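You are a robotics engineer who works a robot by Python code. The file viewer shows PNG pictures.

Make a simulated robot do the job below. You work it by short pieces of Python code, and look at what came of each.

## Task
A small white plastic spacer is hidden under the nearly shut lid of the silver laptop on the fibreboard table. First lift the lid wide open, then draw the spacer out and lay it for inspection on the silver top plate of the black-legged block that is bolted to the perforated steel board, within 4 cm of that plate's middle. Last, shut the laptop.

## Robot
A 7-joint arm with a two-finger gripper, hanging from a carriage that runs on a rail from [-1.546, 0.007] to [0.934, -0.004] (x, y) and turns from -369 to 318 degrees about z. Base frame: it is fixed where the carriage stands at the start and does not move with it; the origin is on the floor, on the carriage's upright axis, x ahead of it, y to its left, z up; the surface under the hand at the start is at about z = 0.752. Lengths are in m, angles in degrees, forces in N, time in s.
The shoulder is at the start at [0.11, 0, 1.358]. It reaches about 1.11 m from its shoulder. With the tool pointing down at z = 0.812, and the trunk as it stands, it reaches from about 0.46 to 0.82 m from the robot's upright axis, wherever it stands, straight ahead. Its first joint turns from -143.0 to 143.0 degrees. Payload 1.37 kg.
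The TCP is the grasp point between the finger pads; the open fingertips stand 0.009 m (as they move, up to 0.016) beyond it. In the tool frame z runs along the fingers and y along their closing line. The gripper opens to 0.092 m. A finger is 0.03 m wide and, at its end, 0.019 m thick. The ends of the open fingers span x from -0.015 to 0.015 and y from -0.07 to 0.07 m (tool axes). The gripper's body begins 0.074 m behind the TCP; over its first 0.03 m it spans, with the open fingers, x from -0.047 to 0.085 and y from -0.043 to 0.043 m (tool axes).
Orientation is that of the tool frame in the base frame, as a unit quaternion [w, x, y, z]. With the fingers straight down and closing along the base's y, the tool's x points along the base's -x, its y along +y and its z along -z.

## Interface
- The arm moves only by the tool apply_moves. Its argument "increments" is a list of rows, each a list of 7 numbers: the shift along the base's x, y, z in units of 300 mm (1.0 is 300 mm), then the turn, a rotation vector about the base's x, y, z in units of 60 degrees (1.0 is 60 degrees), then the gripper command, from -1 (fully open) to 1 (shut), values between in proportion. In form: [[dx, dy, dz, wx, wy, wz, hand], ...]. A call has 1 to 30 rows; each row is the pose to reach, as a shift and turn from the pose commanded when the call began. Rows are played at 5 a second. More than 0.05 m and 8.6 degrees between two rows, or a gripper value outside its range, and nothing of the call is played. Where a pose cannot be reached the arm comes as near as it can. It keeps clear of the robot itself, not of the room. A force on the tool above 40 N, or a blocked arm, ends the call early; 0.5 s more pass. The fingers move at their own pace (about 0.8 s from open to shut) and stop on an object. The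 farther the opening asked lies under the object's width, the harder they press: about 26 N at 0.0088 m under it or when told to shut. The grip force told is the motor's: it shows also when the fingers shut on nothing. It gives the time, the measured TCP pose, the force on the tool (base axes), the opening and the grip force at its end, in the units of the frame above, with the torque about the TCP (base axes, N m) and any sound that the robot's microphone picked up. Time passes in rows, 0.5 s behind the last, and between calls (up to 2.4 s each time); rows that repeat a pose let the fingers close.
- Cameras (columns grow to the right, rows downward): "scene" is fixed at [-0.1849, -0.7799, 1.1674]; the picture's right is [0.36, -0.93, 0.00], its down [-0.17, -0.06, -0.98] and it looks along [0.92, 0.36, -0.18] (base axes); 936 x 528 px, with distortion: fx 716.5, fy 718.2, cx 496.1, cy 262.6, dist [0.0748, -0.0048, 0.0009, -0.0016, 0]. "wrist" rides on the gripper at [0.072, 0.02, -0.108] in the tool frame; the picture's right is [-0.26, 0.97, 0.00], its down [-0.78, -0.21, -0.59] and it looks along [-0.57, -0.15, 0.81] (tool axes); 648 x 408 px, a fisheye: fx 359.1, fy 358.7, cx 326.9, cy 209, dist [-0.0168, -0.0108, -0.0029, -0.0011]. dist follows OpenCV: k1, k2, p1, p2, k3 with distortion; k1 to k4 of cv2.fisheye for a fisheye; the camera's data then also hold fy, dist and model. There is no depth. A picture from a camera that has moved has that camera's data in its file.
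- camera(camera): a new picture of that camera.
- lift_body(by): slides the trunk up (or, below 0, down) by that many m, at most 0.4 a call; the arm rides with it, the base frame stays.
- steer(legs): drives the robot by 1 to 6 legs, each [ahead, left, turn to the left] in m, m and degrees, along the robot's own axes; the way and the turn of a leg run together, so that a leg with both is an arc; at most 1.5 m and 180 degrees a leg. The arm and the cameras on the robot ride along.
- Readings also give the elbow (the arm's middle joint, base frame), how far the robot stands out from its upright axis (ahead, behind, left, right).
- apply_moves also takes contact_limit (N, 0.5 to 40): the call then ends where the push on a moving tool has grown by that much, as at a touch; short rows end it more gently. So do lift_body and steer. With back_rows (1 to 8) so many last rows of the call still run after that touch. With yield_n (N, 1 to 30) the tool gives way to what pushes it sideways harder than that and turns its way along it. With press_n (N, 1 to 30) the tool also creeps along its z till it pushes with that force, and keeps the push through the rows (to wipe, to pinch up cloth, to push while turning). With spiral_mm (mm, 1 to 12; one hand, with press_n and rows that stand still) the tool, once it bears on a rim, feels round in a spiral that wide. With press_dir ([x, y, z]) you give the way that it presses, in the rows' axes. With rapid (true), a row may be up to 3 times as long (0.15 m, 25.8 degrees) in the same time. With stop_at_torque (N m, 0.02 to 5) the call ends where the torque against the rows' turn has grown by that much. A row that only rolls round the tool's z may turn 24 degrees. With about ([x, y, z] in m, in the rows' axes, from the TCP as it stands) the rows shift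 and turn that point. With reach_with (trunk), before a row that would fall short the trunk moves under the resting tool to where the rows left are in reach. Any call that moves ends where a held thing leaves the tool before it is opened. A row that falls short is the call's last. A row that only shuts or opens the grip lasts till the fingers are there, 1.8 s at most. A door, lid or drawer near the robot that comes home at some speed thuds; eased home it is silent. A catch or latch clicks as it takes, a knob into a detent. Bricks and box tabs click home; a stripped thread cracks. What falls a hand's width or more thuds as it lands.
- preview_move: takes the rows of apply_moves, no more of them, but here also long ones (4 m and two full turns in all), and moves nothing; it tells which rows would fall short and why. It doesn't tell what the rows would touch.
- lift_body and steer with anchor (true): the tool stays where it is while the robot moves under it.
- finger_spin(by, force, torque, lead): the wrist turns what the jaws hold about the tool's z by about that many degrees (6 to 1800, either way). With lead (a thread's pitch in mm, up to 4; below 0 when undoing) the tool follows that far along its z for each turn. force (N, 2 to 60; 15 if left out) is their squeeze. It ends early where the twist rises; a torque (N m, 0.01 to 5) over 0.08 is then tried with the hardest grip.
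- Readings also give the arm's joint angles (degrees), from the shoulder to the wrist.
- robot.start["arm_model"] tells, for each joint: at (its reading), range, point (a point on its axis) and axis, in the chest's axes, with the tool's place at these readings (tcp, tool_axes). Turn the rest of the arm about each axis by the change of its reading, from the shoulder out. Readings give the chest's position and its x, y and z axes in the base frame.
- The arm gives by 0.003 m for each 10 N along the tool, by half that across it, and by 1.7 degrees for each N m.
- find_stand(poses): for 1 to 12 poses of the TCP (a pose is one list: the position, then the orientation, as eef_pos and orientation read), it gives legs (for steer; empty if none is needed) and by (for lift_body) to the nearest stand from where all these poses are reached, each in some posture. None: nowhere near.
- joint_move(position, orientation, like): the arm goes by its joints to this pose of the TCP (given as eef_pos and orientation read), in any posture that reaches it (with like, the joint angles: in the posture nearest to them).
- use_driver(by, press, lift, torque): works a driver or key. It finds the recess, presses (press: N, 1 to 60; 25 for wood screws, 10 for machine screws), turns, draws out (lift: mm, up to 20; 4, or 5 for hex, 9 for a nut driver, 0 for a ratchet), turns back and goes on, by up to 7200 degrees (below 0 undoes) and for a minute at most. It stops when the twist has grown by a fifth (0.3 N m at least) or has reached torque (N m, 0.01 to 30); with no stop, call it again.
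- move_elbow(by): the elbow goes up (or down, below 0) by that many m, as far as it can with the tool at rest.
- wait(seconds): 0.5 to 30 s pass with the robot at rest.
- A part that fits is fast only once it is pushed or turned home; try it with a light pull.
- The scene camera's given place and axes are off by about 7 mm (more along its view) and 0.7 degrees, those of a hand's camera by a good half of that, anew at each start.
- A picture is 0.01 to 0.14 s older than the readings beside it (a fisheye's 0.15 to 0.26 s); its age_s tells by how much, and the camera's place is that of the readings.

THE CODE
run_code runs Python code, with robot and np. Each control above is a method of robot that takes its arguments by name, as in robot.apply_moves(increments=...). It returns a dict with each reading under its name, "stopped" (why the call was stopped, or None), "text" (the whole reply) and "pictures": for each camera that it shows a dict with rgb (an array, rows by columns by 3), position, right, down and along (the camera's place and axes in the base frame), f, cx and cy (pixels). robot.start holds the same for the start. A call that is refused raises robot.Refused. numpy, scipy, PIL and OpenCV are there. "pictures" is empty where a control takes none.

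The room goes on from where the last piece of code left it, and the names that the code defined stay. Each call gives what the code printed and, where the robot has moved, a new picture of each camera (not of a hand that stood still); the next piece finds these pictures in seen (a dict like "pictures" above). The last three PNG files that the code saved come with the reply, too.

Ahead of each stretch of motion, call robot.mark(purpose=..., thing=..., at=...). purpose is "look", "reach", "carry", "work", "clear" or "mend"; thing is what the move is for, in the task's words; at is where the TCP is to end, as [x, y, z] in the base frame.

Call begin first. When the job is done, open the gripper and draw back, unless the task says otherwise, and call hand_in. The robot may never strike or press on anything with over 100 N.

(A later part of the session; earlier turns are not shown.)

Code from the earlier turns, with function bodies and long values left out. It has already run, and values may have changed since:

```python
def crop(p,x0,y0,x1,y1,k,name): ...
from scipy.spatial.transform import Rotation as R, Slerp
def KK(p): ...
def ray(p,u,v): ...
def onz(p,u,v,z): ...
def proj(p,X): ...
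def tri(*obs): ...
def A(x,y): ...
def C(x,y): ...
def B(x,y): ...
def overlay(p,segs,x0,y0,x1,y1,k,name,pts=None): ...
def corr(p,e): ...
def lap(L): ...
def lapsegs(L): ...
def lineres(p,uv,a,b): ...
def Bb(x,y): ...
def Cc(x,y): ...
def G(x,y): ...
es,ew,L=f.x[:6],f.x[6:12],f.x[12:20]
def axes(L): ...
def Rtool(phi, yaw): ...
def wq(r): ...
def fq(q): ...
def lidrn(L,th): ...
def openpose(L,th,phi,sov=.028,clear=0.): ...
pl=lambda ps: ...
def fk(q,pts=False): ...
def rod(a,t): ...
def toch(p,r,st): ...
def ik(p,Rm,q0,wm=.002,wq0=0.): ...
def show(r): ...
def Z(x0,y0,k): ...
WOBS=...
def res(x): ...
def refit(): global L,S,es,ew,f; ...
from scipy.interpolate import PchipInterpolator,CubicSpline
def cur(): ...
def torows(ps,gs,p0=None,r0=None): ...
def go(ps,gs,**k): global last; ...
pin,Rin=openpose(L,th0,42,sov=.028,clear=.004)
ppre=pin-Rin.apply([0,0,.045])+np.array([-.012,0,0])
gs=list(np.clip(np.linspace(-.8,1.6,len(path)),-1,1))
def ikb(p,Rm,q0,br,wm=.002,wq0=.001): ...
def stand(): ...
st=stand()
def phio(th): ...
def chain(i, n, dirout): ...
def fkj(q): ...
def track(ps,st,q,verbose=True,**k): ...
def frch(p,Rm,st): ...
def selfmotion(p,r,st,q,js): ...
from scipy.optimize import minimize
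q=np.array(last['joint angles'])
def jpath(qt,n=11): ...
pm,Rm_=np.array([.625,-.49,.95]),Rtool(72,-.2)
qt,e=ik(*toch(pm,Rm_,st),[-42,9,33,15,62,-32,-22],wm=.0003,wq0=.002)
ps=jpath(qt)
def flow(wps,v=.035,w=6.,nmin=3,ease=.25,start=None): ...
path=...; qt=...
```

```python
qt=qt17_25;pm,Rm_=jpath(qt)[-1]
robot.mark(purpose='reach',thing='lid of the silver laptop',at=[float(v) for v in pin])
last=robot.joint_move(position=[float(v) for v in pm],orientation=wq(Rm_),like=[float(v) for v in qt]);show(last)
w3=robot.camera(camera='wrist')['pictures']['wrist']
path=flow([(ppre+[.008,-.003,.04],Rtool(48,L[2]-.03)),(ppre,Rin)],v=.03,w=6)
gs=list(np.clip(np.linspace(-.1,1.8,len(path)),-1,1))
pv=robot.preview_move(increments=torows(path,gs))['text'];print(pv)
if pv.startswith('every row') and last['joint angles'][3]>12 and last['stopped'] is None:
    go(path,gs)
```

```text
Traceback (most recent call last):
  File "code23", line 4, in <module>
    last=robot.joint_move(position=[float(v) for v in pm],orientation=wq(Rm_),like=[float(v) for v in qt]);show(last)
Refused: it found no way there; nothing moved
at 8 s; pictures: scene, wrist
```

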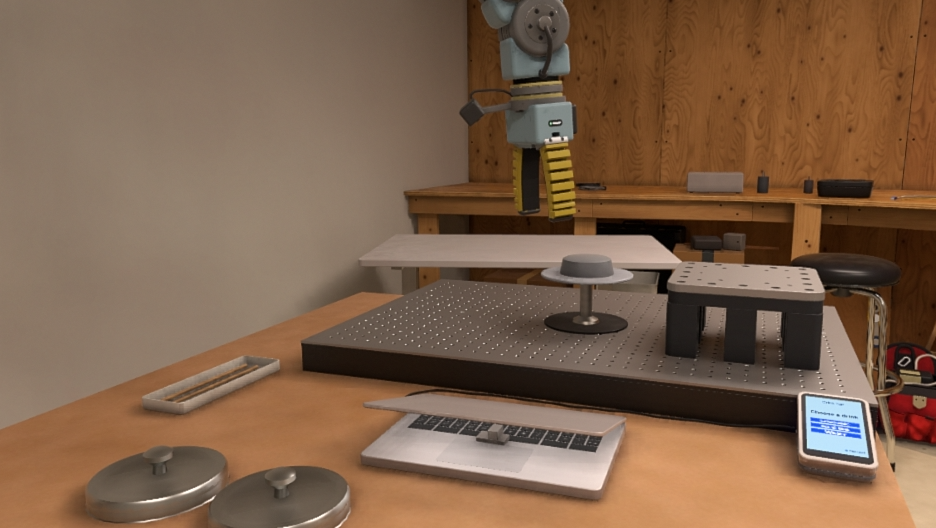

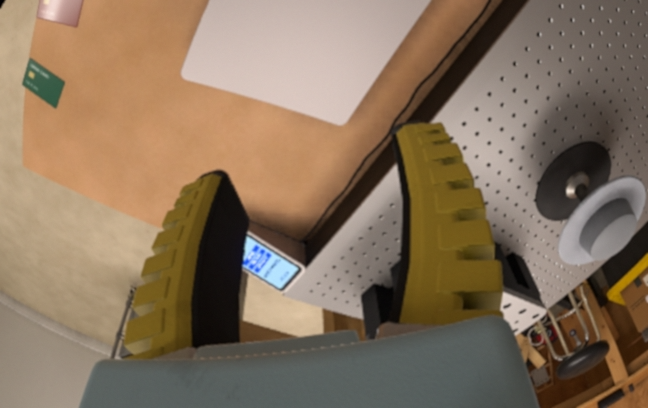

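```python
for p,r in[(np.array([.65,-.53,.92]),Rtool(84,-.4)),(np.array([.64,-.51,.89]),Rtool(85,-.3)),(np.array([.62,-.53,.89]),Rtool(85,-.3))]:
    print(p);selfmotion(p,r,st,[-50,29,28,-6,0,-20,-40],[29,25,21,17,14,12,10,8])
    path=flow([(p,r)],v=.03,w=6);print(len(path),robot.preview_move(increments=torows(path,1))['text'])
    print(track(path,st,q,False,wm=.0001,wq0=.002))
```

```text
[ 0.65 -0.53  0.92]
    [-53.  29.  32.  -6.   7. -20. -42.] 0.0000 elbow z 1.295
    [-58.  25.  34.  -2.  18. -24. -41.] 0.0000 elbow z 1.264
    [-59.  21.  34.   1.  29. -27. -37.] 0.0000 elbow z 1.236
    [-56.  17.  33.   6.  38. -30. -29.] 0.0000 elbow z 1.208
    [-35.  14.  24.  14.  37. -34. -17.] 0.0039 elbow z 1.164
    [-50.  12.  33.  12.  51. -31. -17.] 0.0178 elbow z 1.179
    [-60.  10.  38.  10.  60. -30. -18.] 0.0282 elbow z 1.188
    [-69.   8.  42.   8.  67. -29. -18.] 0.0360 elbow z 1.195
8 every row is in reach
(array([-48.,  31.,  30.,  -8.,   1., -18., -41.]), '1.00 1.00 0.99 0.97 0.94 0.90 0.86 0.85')
[ 0.64 -0.51  0.89]
    [-53.  29.  32.  -7.   8. -19. -48.] 0.0000 elbow z 1.284
    [-60.  25.  34.  -4.  19. -22. -48.] 0.0000 elbow z 1.254
    [-63.  21.  35.  -1.  29. -25. -45.] 0.0000 elbow z 1.227
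    [-63.  17.  35.   3.  39. -28. -38.] 0.0000 elbow z 1.202
    [-57.  14.  33.   7.  46. -30. -30.] 0.0000 elbow z 1.181
    [-47.  12.  30.  12.  47. -32. -22.] 0.0060 elbow z 1.160
    [-59.  10.  36.  10.  58. -30. -23.] 0.0170 elbow z 1.171
    [-68.   8.  40.   8.  66. -29. -24.] 0.0253 elbow z 1.178
9 every row is in reach
(array([-48.,  31.,  30., -10.,   1., -16., -46.]), '1.00 1.00 1.00 0.99 0.96 0.93 0.89 0.85 0.84')
[ 0.62 -0.53  0.89]
    [-50.  29.  32.  -7.   8. -19. -51.] 0.0000 elbow z 1.284
    [-57.  25.  34.  -4.  19. -22. -51.] 0.0000 elbow z 1.254
    [-60.  21.  35.  -1.  29. -25. -47.] 0.0000 elbow z 1.227
    [-60.  17.  35.   3.  40. -28. -41.] 0.0000 elbow z 1.202
    [-54.  14.  33.   7.  46. -30. -33.] 0.0000 elbow z 1.180
    [-45.  12.  30.  12.  48. -32. -25.] 0.0063 elbow z 1.160
    [-56.  10.  36.  10.  58. -30. -25.] 0.0174 elbow z 1.171
    [-65.   8.  40.   8.  66. -29. -26.] 0.0256 elbow z 1.178
10 every row is in reach
(array([-45.,  31.,  30., -10.,   1., -16., -49.]), '1.00 1.00 1.00 1.00 0.98 0.95 0.92 0.88 0.84 0.83')
at 8 s; pictures: scene, wrist
```

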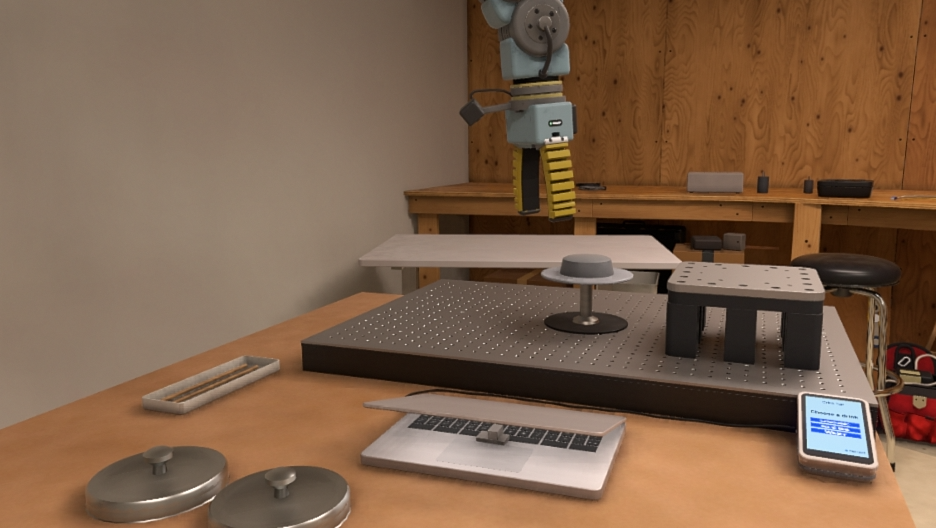

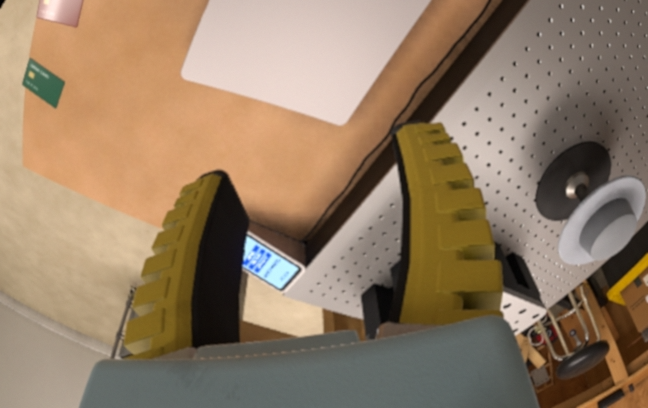

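```python
robot.mark(purpose='reach',thing='lid of the silver laptop',at=[float(v) for v in pin])
path=flow([(np.array([.65,-.537,.92]),Rtool(84,-.25))],v=.03,w=6)
gs=list(np.clip(np.linspace(-.2,1.1,len(path)),-1,1))
pv=robot.preview_move(increments=torows(path,gs))['text'];print(pv)
if pv.startswith('every row'):
    go(path,gs);print(last['elbow'])
    if 'out of reach' not in last['text']:
        last=robot.move_elbow(by=float(round(1.165-last['elbow'][2],3)));show(last);print(last['elbow'])
        path=flow([(ppre+[.008,-.003,.04],Rtool(48,L[2]-.03)),(ppre,Rin)],v=.03,w=6)
        print(robot.preview_move(increments=torows(path,1))['text'])
        track(path,stand(),last['joint angles'],wm=.0001,wq0=.002)
```

```text
every row is in reach
stopped None; time_s 9.6; eef_pos [0.6507, -0.5376, 0.9205]; orientation [0.049, 0.122, 0.991, -0.008]; wrist_force [-0.5, 0.0, 0.4]; ft_torque [0.02, 0.01, 0.0]; grip_width 0.0001; gripper_force 17.1; joint angles [-43.5, 31.6, 28.0, -8.8, 0.1, -17.8, -49.1]; robot x, y, heading [0.1286, -0.0014, -50.7]; chest position [0.1263, -0.0004, 1.4433]; 
  > joints allow a turn about the tool's z of: [220.0, -130.0]
target [ 0.65  -0.537  0.92 ] err [ 0.0007 -0.0006  0.0005] [-0.1405  0.3564  0.2757]
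[0.5377, -0.3768, 1.3164]
stopped None; time_s 12.7; eef_pos [0.6513, -0.5361, 0.9208]; orientation [0.05, 0.123, 0.991, -0.009]; wrist_force [0.5, 0.9, -0.6]; ft_torque [-0.01, 0.0, -0.03]; grip_width 0.0001; gripper_force 17.2; joint angles [-33.0, 15.3, 22.1, 13.5, 33.0, -33.8, -28.1]; robot x, y, heading [0.1286, -0.0013, -50.7]; chest position [0.1265, -0.0001, 1.443]; 
[0.4574, -0.3759, 1.1696]
every row is in reach
[ 0.645 -0.531  0.921] [-33.  14.  23.  15.  38. -34. -26.] 0.87 low z 1.15
[ 0.632 -0.52   0.92 ] [-30.  12.  25.  18.  46. -34. -24.] 0.86 low z 1.14
[ 0.612 -0.505  0.917] [-24.   9.  25.  21.  55. -32. -22.] 0.83 low z 1.12
[ 0.595 -0.492  0.912] [-18.   7.  25.  23.  60. -31. -22.] 0.79 low z 1.11
[ 0.58  -0.481  0.906] [-13.   5.  25.  24.  63. -29. -25.] 0.74 low z 1.09
[ 0.567 -0.472  0.898] [ -9.   4.  24.  25.  66. -27. -29.] 0.70 low z 1.08
[ 0.556 -0.465  0.888] [ -5.   3.  23.  25.  68. -26. -35.] 0.66 low z 1.07
[ 0.547 -0.46   0.877] [ -2.   2.  22.  25.  71. -24. -42.] 0.62 low z 1.05
[ 0.541 -0.457  0.86 ] [ -0.   2.  20.  24.  74. -23. -51.] 0.60 low z 1.04
[ 0.538 -0.456  0.841] [  0.   1.  18.  23.  76. -23. -59.] 0.58 low z 1.02
[ 0.536 -0.455  0.832] [  0.   1.  18.  22.  76. -22. -62.] 0.57 low z 1.02
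at 13 s; pictures: scene, wrist
```

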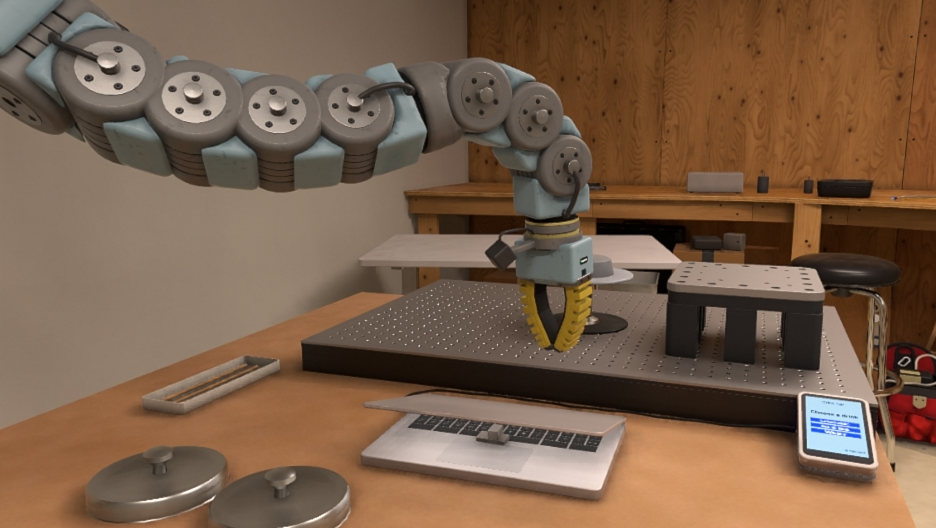

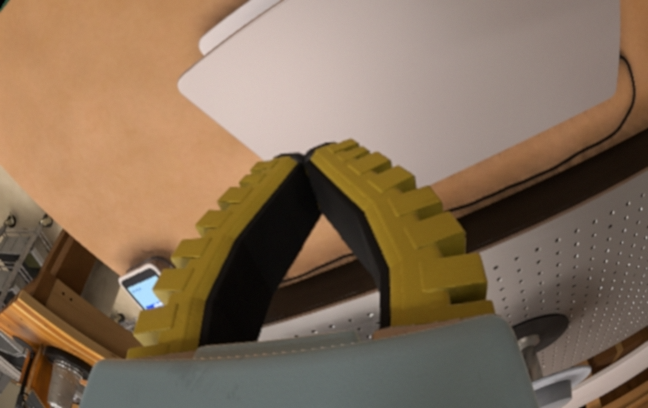

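```python
w3=seen['wrist'];s3=seen['scene'];r3=last
go(path,1)
w4=robot.camera(camera='wrist')['pictures']['wrist'];s4=robot.camera(camera='scene')['pictures']['scene'];r4=last
overlay(corr(w3,ew),lapsegs(L),140,0,648,260,3,'a.png')
overlay(corr(w4,ew),lapsegs(L),0,0,648,408,2.4,'b.png')
p_,r_=cur()
overlay(corr(s4,es),lapsegs(L),340,280,660,520,4,'c.png',[p_+r_.apply([dx,0,.016]) for dx in(-.015,.015)])
```

```text
stopped None; time_s 15.4; eef_pos [0.5359, -0.4569, 0.8317]; orientation [0.407, -0.021, 0.913, 0.011]; wrist_force [0.3, -0.8, 0.2]; ft_torque [-0.02, -0.01, 0.02]; grip_width 0.0001; gripper_force 16.9; joint angles [1.6, 1.7, 16.9, 22.1, 75.5, -22.7, -62.9]; robot x, y, heading [0.1286, -0.0013, -50.7]; chest position [0.1263, -0.0004, 1.4433]; 
  > joints allow a turn about the tool's z of: [280.0, -110.0]
target [ 0.5364 -0.4554  0.8324] err [-0.0005 -0.0015 -0.0007] [ 0.174  -0.049   0.0471]
at 15 s; pictures: scene, wrist, a.png, b.png, c.png
```

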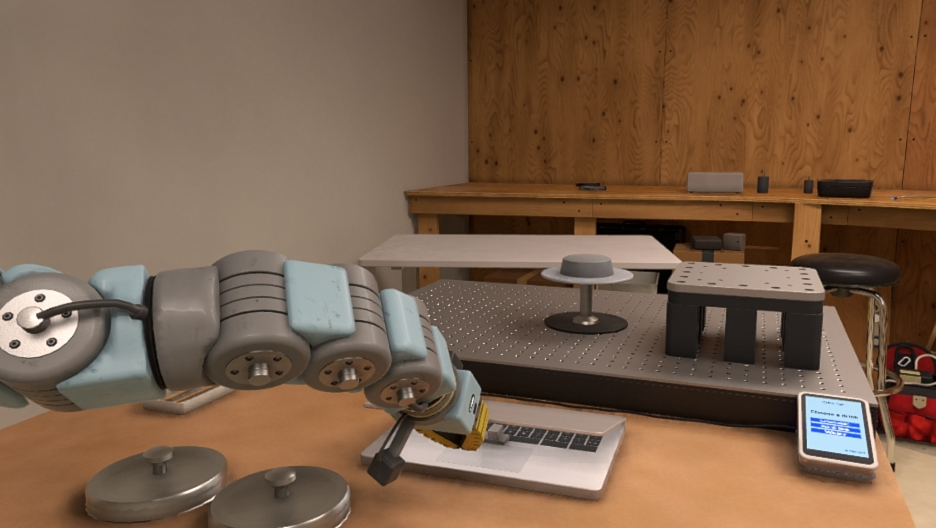

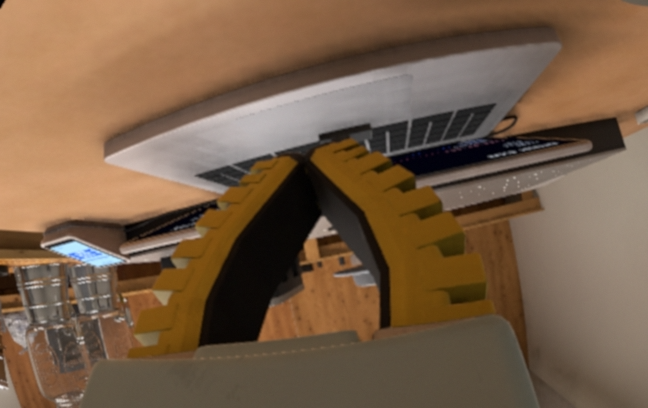

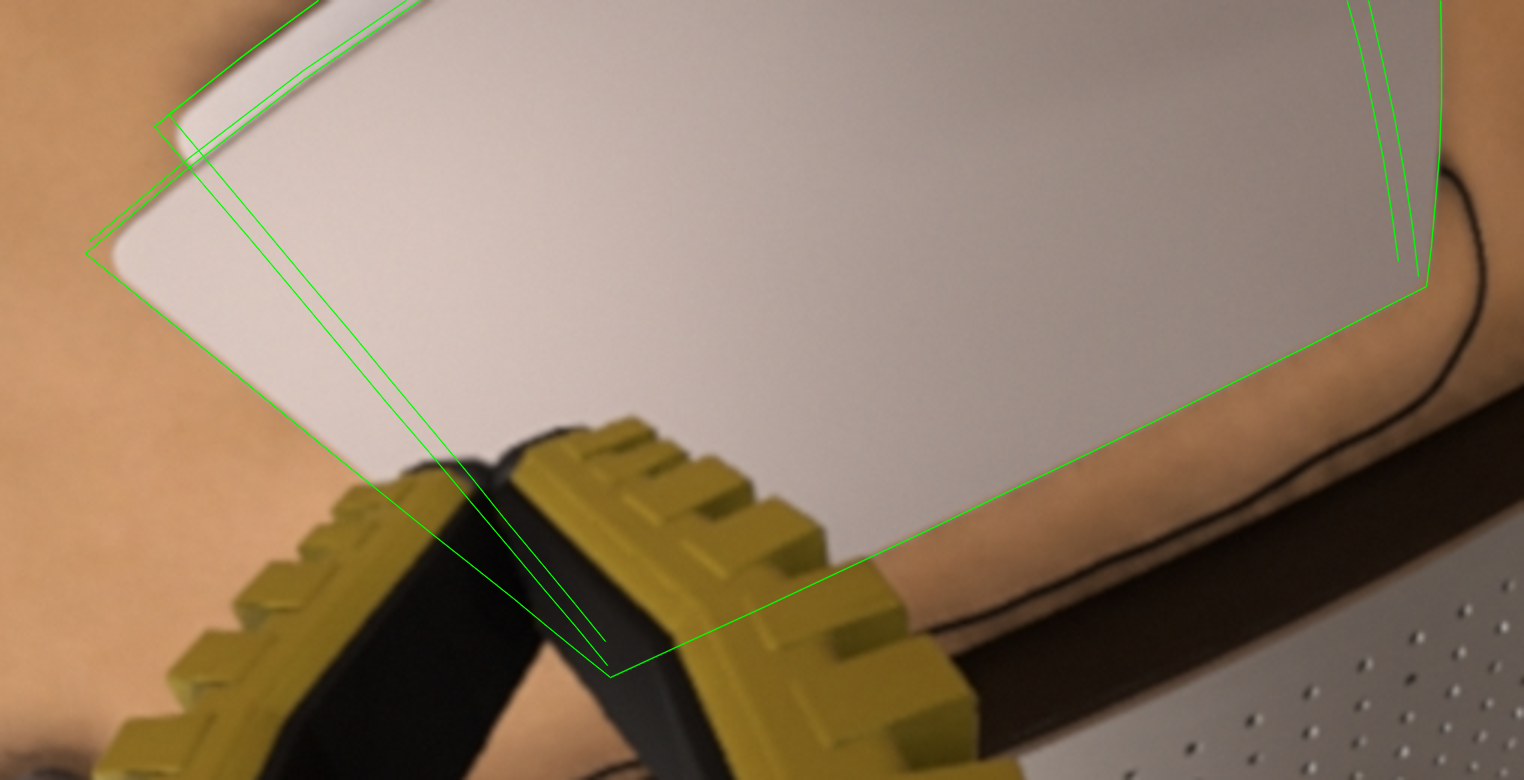

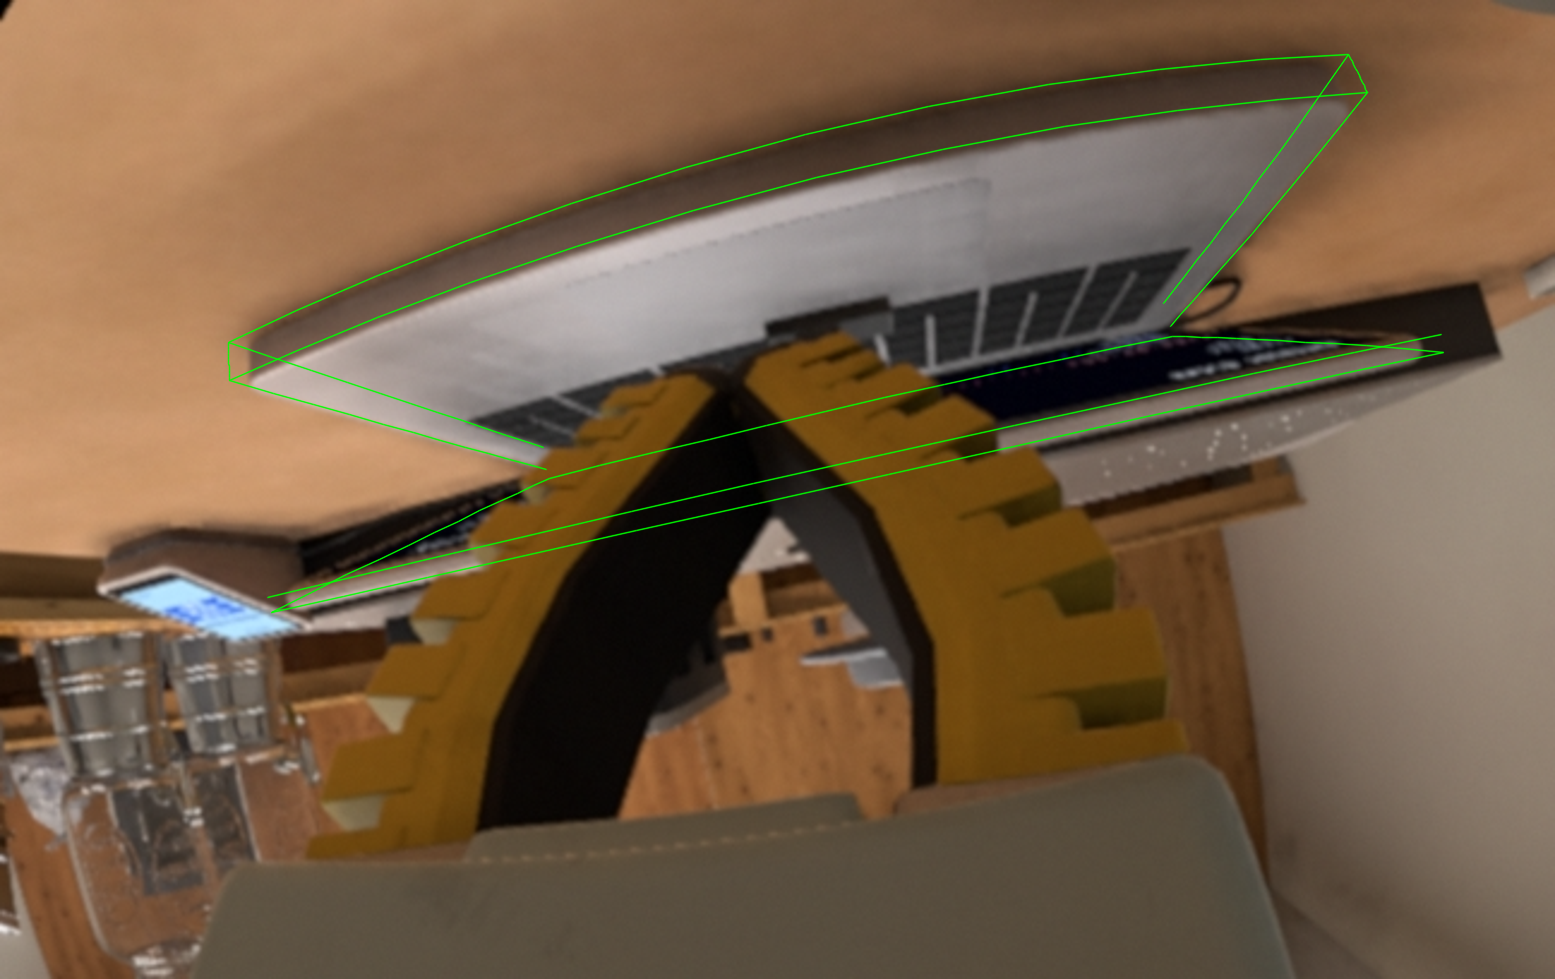

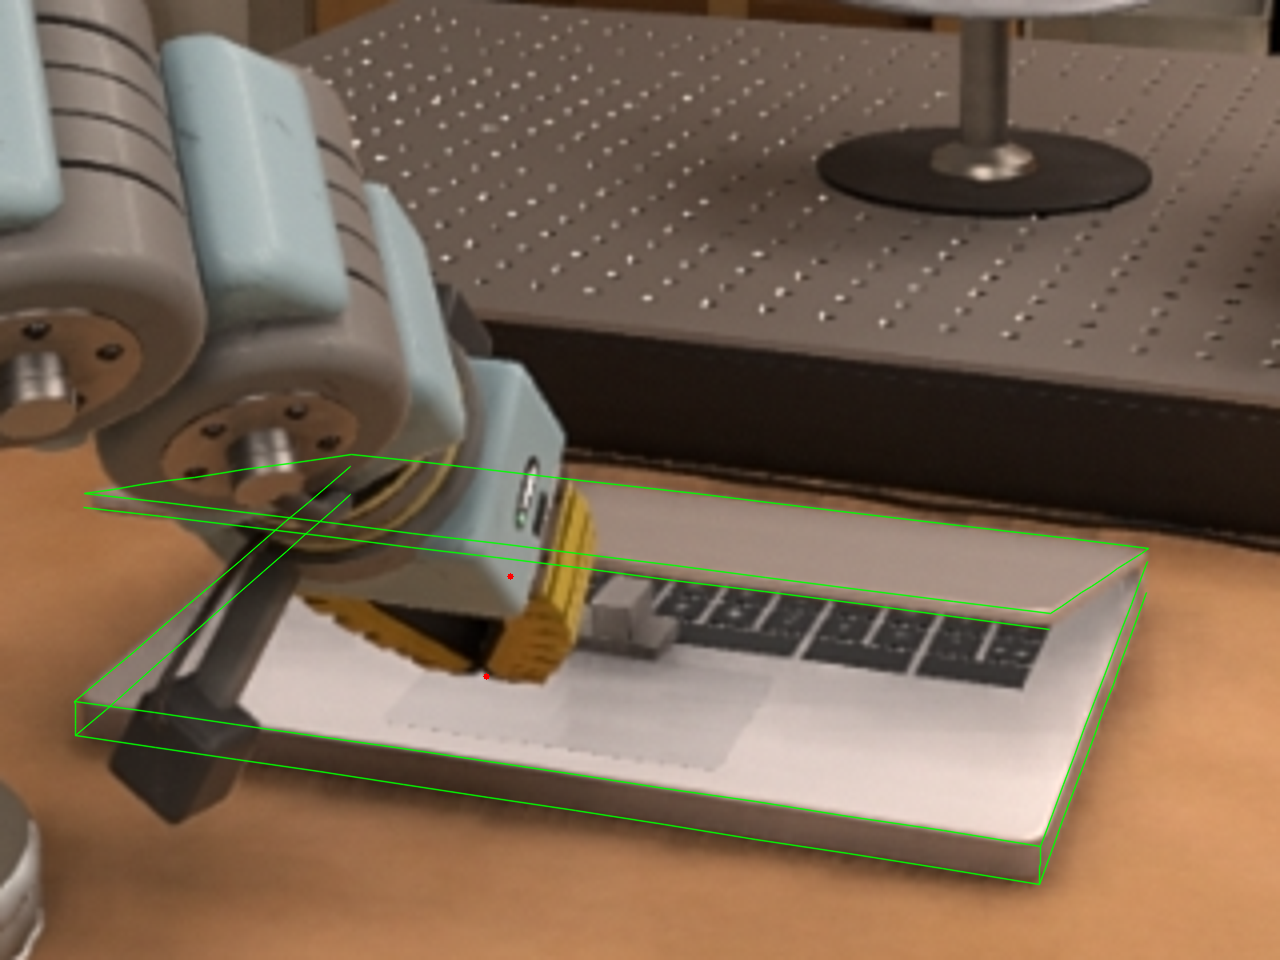

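```python
E3=Z(140,0,3);E4=Z(0,0,2.4)
WOBS+=[(w3,[(('lFLo','lFRo'),[E3(140,220),E3(425,8)]),(('lFRo','lBRo'),[E3(135,287),E3(360,468)]),(('lBLo','lBRo'),[E3(900,537),E3(1400,298)]),(('lFLo','lBLo'),[E3(1440,30),E3(1432,240)])]),
(w4,[(('FLt','FRt'),[E4(290,361),E4(700,216),E4(1000,146),E4(1290,104)]),(('FLb','FRb'),[E4(290,321),E4(700,168),E4(1000,96),E4(1290,62)]),(('FRt','BRt'),[E4(290,394),E4(500,455)]),(('FLt','BLt'),[E4(1335,130),E4(1230,258)]),(('lFLo','lFRo'),[E4(1020,448),E4(1380,368),E4(330,602),E4(460,574)]),(('lFLi','lFRi'),[E4(1020,430),E4(1380,351),E4(330,588),E4(460,557)])])]
refit()
p_,r_=cur();o,d=ray(corr(w4,ew),*E3(497,467));o=r_.inv().apply(o-p_);d=r_.inv().apply(d);print('tip meet',o+d*(.015-o[0])/d[0])
for uv in[E3(570,428),E3(633,417)]:
    o,d=ray(corr(w4,ew),*uv);o=r_.inv().apply(o-p_);d=r_.inv().apply(d);print('tip',o+d*(.015-o[0])/d[0])
th0=np.degrees(L[6])
pin,Rin=openpose(L,th0,42,sov=.031,clear=.003)
print(pin,'low corner',pin+Rin.apply([.015,0,.016]),'cam',pin+Rin.apply([.09,.02,-.105]))
def phio(th): return 42+(th-16)/(108-16)*33
pathi=flow([(pin-Rin.apply([0,0,.028])+Rin.apply([.004,0,0]),Rin),(pin,Rin)],v=.016)
arc=[openpose(L,th,phio(th),sov=.031) for th in np.linspace(th0,108,20)]
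print(np.array([p for p,_ in pathi]))
print(robot.preview_move(increments=torows(pathi+arc,1))['text'])
track(pathi+arc,stand(),last['joint angles'],wm=.0001,wq0=.002)
```

```text
[-0.0038 -0.0011  0.0125  0.0009  0.0067  0.0049] [ 0.0014 -0.0015 -0.001  -0.0037  0.0032  0.0023] [ 0.7935 -0.4432  0.0465  0.3092  0.2165  0.7638  0.2857  0.0041] [ 0.8655 -0.0038  0.7999] [ 2.6637 16.3702] 20.150482905420024
[-0.1 -0.4 -0.5  0.8  0.3 -0.5 -0.5 -0.1 -0.5 -0.1  0.8  0.3  0.7  0.1  0.1  0.4  0.1  0.1  0.2  0.2 -0.3  0.  -1.1  0.5 -0.6 -0.1  0.1 -0.2 -1.  -1.6 -1.1
  1.   0.8  2.1  0.8  1.6  0.7  0.6  0.6 -0.8 -0.8 -0.4  0.2 -0.3 -0.4  1.2 -0.2 -0.2 -1.  -0.6 -0.3 -0.7 -0.3 -0.7  0.2  0.9 -0.  -1.5 -0.2  1.6  0.1  0.1
  0.   0.2 -0.2 -0.5 -0.2 -0.4 -0.3  0.4 -0.2  0.1 -0.2  0.3 -0.4  0.1 -0.3  0.7 -0.4 -0.6 -0.8 -0.8 -0.2  1.6  0.1  0.8  0.6  0.5 -0.5 -0.3 -0.7  0.6  0.4]
[0.001  0.0011 0.0026 0.001  0.0009 0.0003 0.0017 0.0003]
tip meet [ 0.015  -0.0039  0.0091]
tip [0.015  0.0056 0.0151]
tip [0.015  0.0138 0.0139]
[ 0.5851 -0.4529  0.8014] low corner [ 0.5869 -0.4528  0.7796] cam [ 0.446  -0.4394  0.8048]
[[ 0.5423 -0.456   0.8283]
 [ 0.5548 -0.4546  0.8213]
 [ 0.5671 -0.4537  0.8137]
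 [ 0.5792 -0.4531  0.8056]
 [ 0.5851 -0.4529  0.8014]]
every row is in reach
[ 0.542 -0.456  0.828] [  1.   2.  17.  22.  75. -22. -63.] 0.58 low z 1.01
[ 0.555 -0.455  0.821] [ -1.   2.  16.  21.  73. -22. -63.] 0.56 low z 1.01
[ 0.567 -0.454  0.814] [ -3.   2.  15.  21.  72. -22. -63.] 0.55 low z 1.01
[ 0.579 -0.453  0.806] [ -4.   3.  14.  20.  71. -21. -64.] 0.54 low z 1.00
[ 0.585 -0.453  0.801] [ -5.   3.  14.  20.  70. -21. -65.] 0.54 low z 1.00
[ 0.587 -0.453  0.804] [ -5.   3.  14.  20.  70. -21. -64.] 0.54 low z 1.00
[ 0.592 -0.453  0.821] [ -6.   3.  15.  21.  68. -22. -58.] 0.56 low z 1.01
[ 0.599 -0.452  0.838] [ -8.   3.  16.  22.  66. -22. -53.] 0.57 low z 1.02
[ 0.607 -0.452  0.854] [ -9.   3.  17.  22.  65. -23. -48.] 0.60 low z 1.03
[ 0.616 -0.451  0.869] [-10.   4.  18.  23.  64. -24. -43.] 0.62 low z 1.04
[ 0.627 -0.451  0.883] [-12.   4.  19.  23.  63. -25. -39.] 0.64 low z 1.06
[ 0.639 -0.45   0.897] [-13.   5.  19.  23.  62. -26. -36.] 0.66 low z 1.07
[ 0.651 -0.45   0.909] [-15.   6.  20.  23.  61. -27. -33.] 0.69 low z 1.08
[ 0.665 -0.449  0.92 ] [-18.   7.  20.  23.  59. -28. -31.] 0.71 low z 1.08
[ 0.679 -0.449  0.93 ] [-20.   8.  20.  23.  58. -29. -30.] 0.73 low z 1.09
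[ 0.693 -0.448  0.938] [-22.   8.  21.  22.  56. -29. -29.] 0.75 low z 1.10
[ 0.708 -0.447  0.944] [-25.   9.  20.  22.  54. -30. -28.] 0.77 low z 1.11
[ 0.723 -0.447  0.95 ] [-27.  10.  20.  21.  52. -31. -28.] 0.79 low z 1.12
[ 0.738 -0.446  0.954] [-30.  11.  20.  20.  49. -31. -28.] 0.80 low z 1.13
[ 0.754 -0.445  0.957] [-32.  13.  20.  18.  46. -32. -29.] 0.81 low z 1.13
[ 0.769 -0.444  0.959] [-34.  14.  19.  17.  42. -32. -31.] 0.81 low z 1.15
[ 0.785 -0.444  0.959] [-35.  15.  18.  15.  37. -32. -32.] 0.81 low z 1.16
[ 0.801 -0.443  0.958] [-36.  17.  16.  14.  32. -31. -34.] 0.80 low z 1.17
[ 0.817 -0.442  0.955] [-36.  19.  14.  12.  26. -31. -36.] 0.78 low z 1.19
[ 0.832 -0.441  0.952] [-34.  21.  12.   9.  20. -29. -37.] 0.75 low z 1.21
at 15 s; pictures: scene, wrist
```

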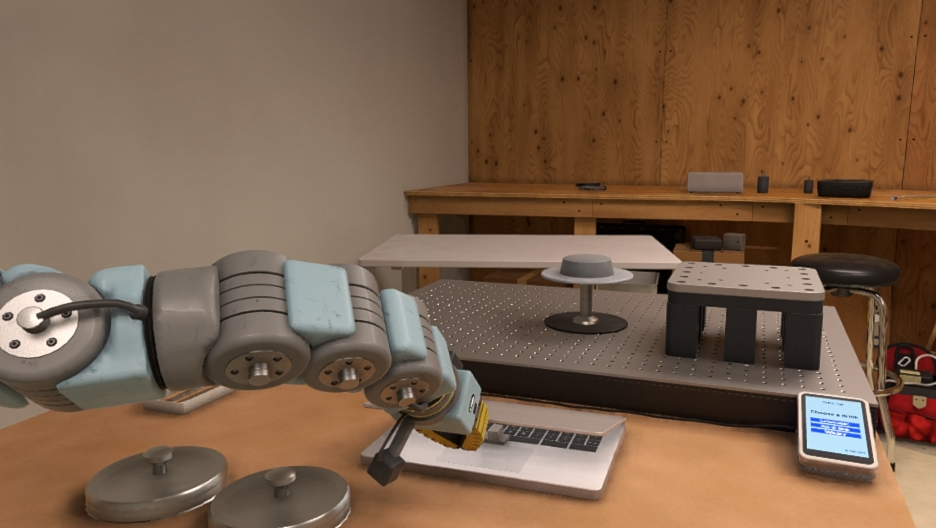

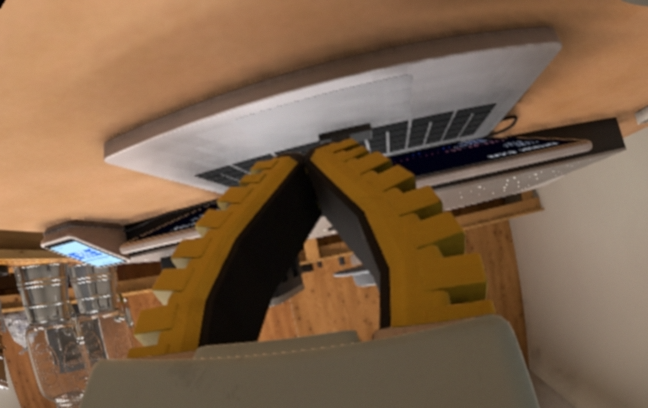

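```python
go(pathi,1)
if last['stopped'] is None and np.linalg.norm(last['wrist_force'])<4:
    robot.mark(purpose='work',thing='lid of the silver laptop',at=[float(v) for v in arc[-1][0]])
    a1=[openpose(L,th,phio(th),sov=.031) for th in [17,19,22,25.5,29.5,33.5,37,39]]
    go(a1,1)
    w5=robot.camera(camera='wrist')['pictures']['wrist'];s5=robot.camera(camera='scene')['pictures']['scene']
    L5=L.copy();L5[6]=np.radians(39)
    overlay(corr(s5,es),lapsegs(L5),340,280,660,520,4,'c.png')
```

```text
stopped None; time_s 16.8; eef_pos [0.5856, -0.4528, 0.8011]; orientation [0.407, -0.021, 0.913, 0.011]; wrist_force [0.9, 0.5, -0.3]; ft_torque [0.0, 0.0, 0.01]; grip_width 0.0001; gripper_force 17.5; joint angles [-5.1, 3.0, 14.1, 19.5, 70.4, -21.0, -65.2]; robot x, y, heading [0.1286, -0.0013, -50.7]; chest position [0.1263, -0.0002, 1.4433]; 
  > joints allow a turn about the tool's z of: [280.0, -100.0]
target [ 0.5851 -0.4529  0.8014] err [ 0.0005  0.0001 -0.0003] [ 0.174 -0.049  0.048]
stopped None; time_s 18.8; eef_pos [0.6213, -0.4507, 0.8787]; orientation [0.338, -0.021, 0.941, 0.008]; wrist_force [-3.4, -0.3, -0.2]; ft_torque [-0.01, -0.05, 0.05]; grip_width 0.0001; gripper_force 16.8; joint angles [-10.2, 4.2, 18.1, 23.4, 62.3, -25.0, -40.4]; robot x, y, heading [0.1286, -0.0013, -50.7]; chest position [0.1252, -0.001, 1.4428]; 
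  > joints allow a turn about the tool's z of: [260.0, -130.0]
target [ 0.6235 -0.4511  0.8789] err [-0.0022  0.0004 -0.0002] [ 0.0386  0.2351 -0.089 ]
at 19 s; pictures: scene, wrist, c.png
```

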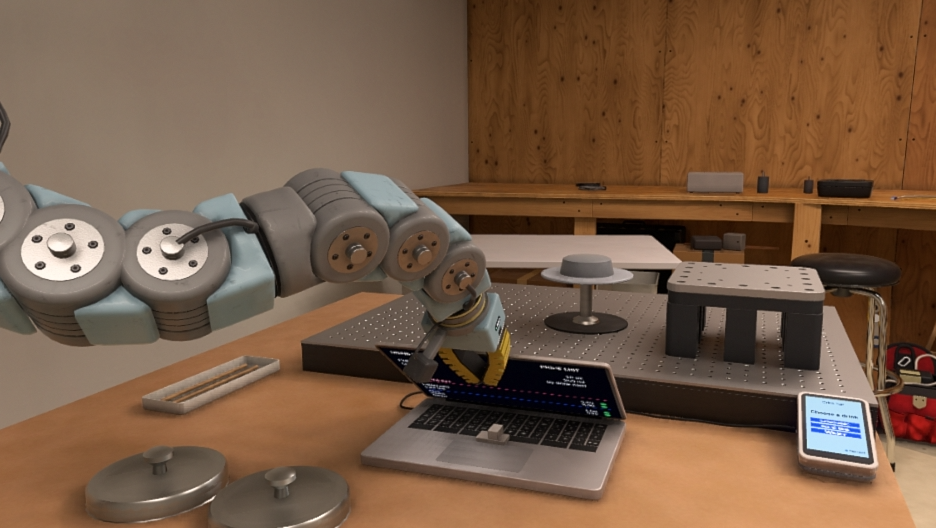

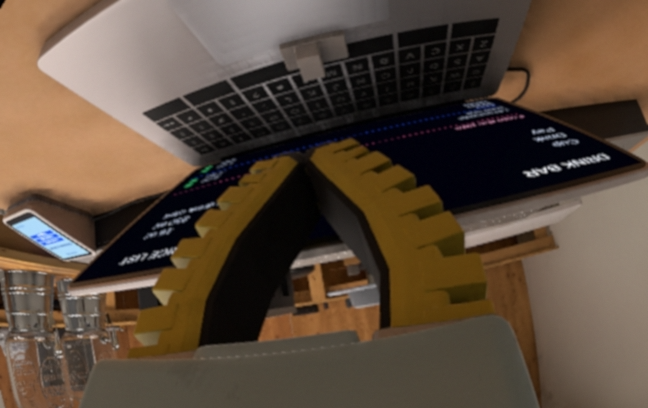

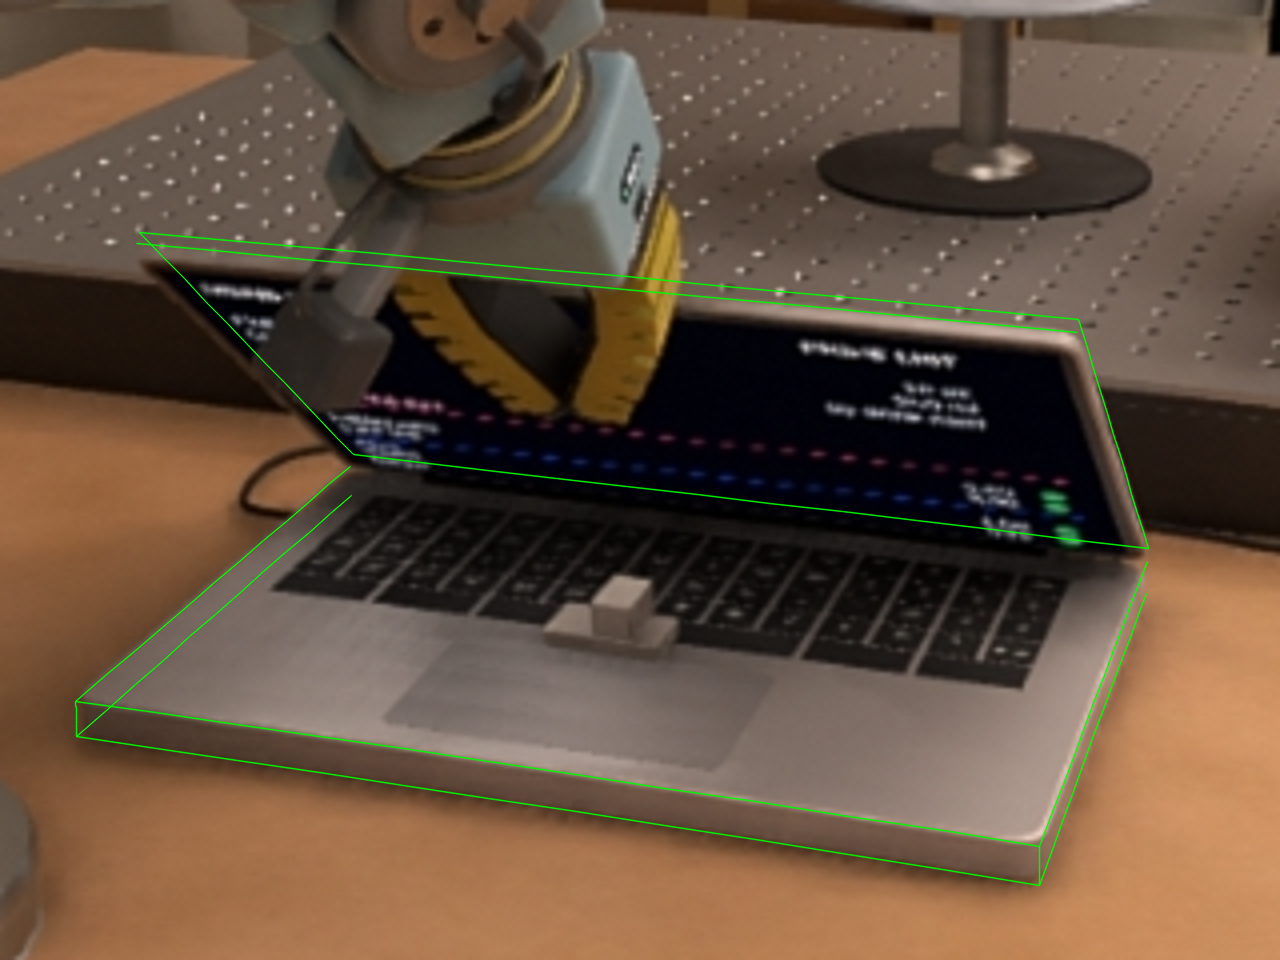

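```python
r5=last
ths=[41.5]+list(np.linspace(45.5,105,14))+[108,109.5]
a2=[openpose(L,th,phio(th),sov=np.interp(th,[39,60],[.030,.028])) for th in ths]
pv=robot.preview_move(increments=torows(a2,1))['text'];print(pv)
if pv.startswith('every row'):
    go(a2,1)
    w6=robot.camera(camera='wrist')['pictures']['wrist'];s6=robot.camera(camera='scene')['pictures']['scene']
    L6=L.copy();L6[6]=np.radians(108)
    overlay(corr(s6,es),lapsegs(L6),340,200,680,520,3.5,'c.png')
    crop(w5,260,10,370,100,10,'a.png')
    crop(s6,465,415,525,455,18,'b.png')
```

```text
every row is in reach
stopped None; time_s 22.7; eef_pos [0.839, -0.4412, 0.9537]; orientation [0.126, -0.025, 0.992, 0.004]; wrist_force [-0.3, -0.5, -0.3]; ft_torque [0.02, -0.03, 0.01]; grip_width 0.0001; gripper_force 17.3; joint angles [-40.7, 23.4, 15.1, 4.6, 19.5, -26.7, -42.2]; robot x, y, heading [0.1286, -0.0013, -50.7]; chest position [0.1255, -0.0009, 1.4427]; 
  > joints allow a turn about the tool's z of: [220.0, -140.0]
target [ 0.8379 -0.4412  0.9533] err [ 0.0011 -0.      0.0004] [ 0.0944 -0.0133  0.2355]
at 23 s; pictures: scene, wrist, c.png, a.png, b.png
```

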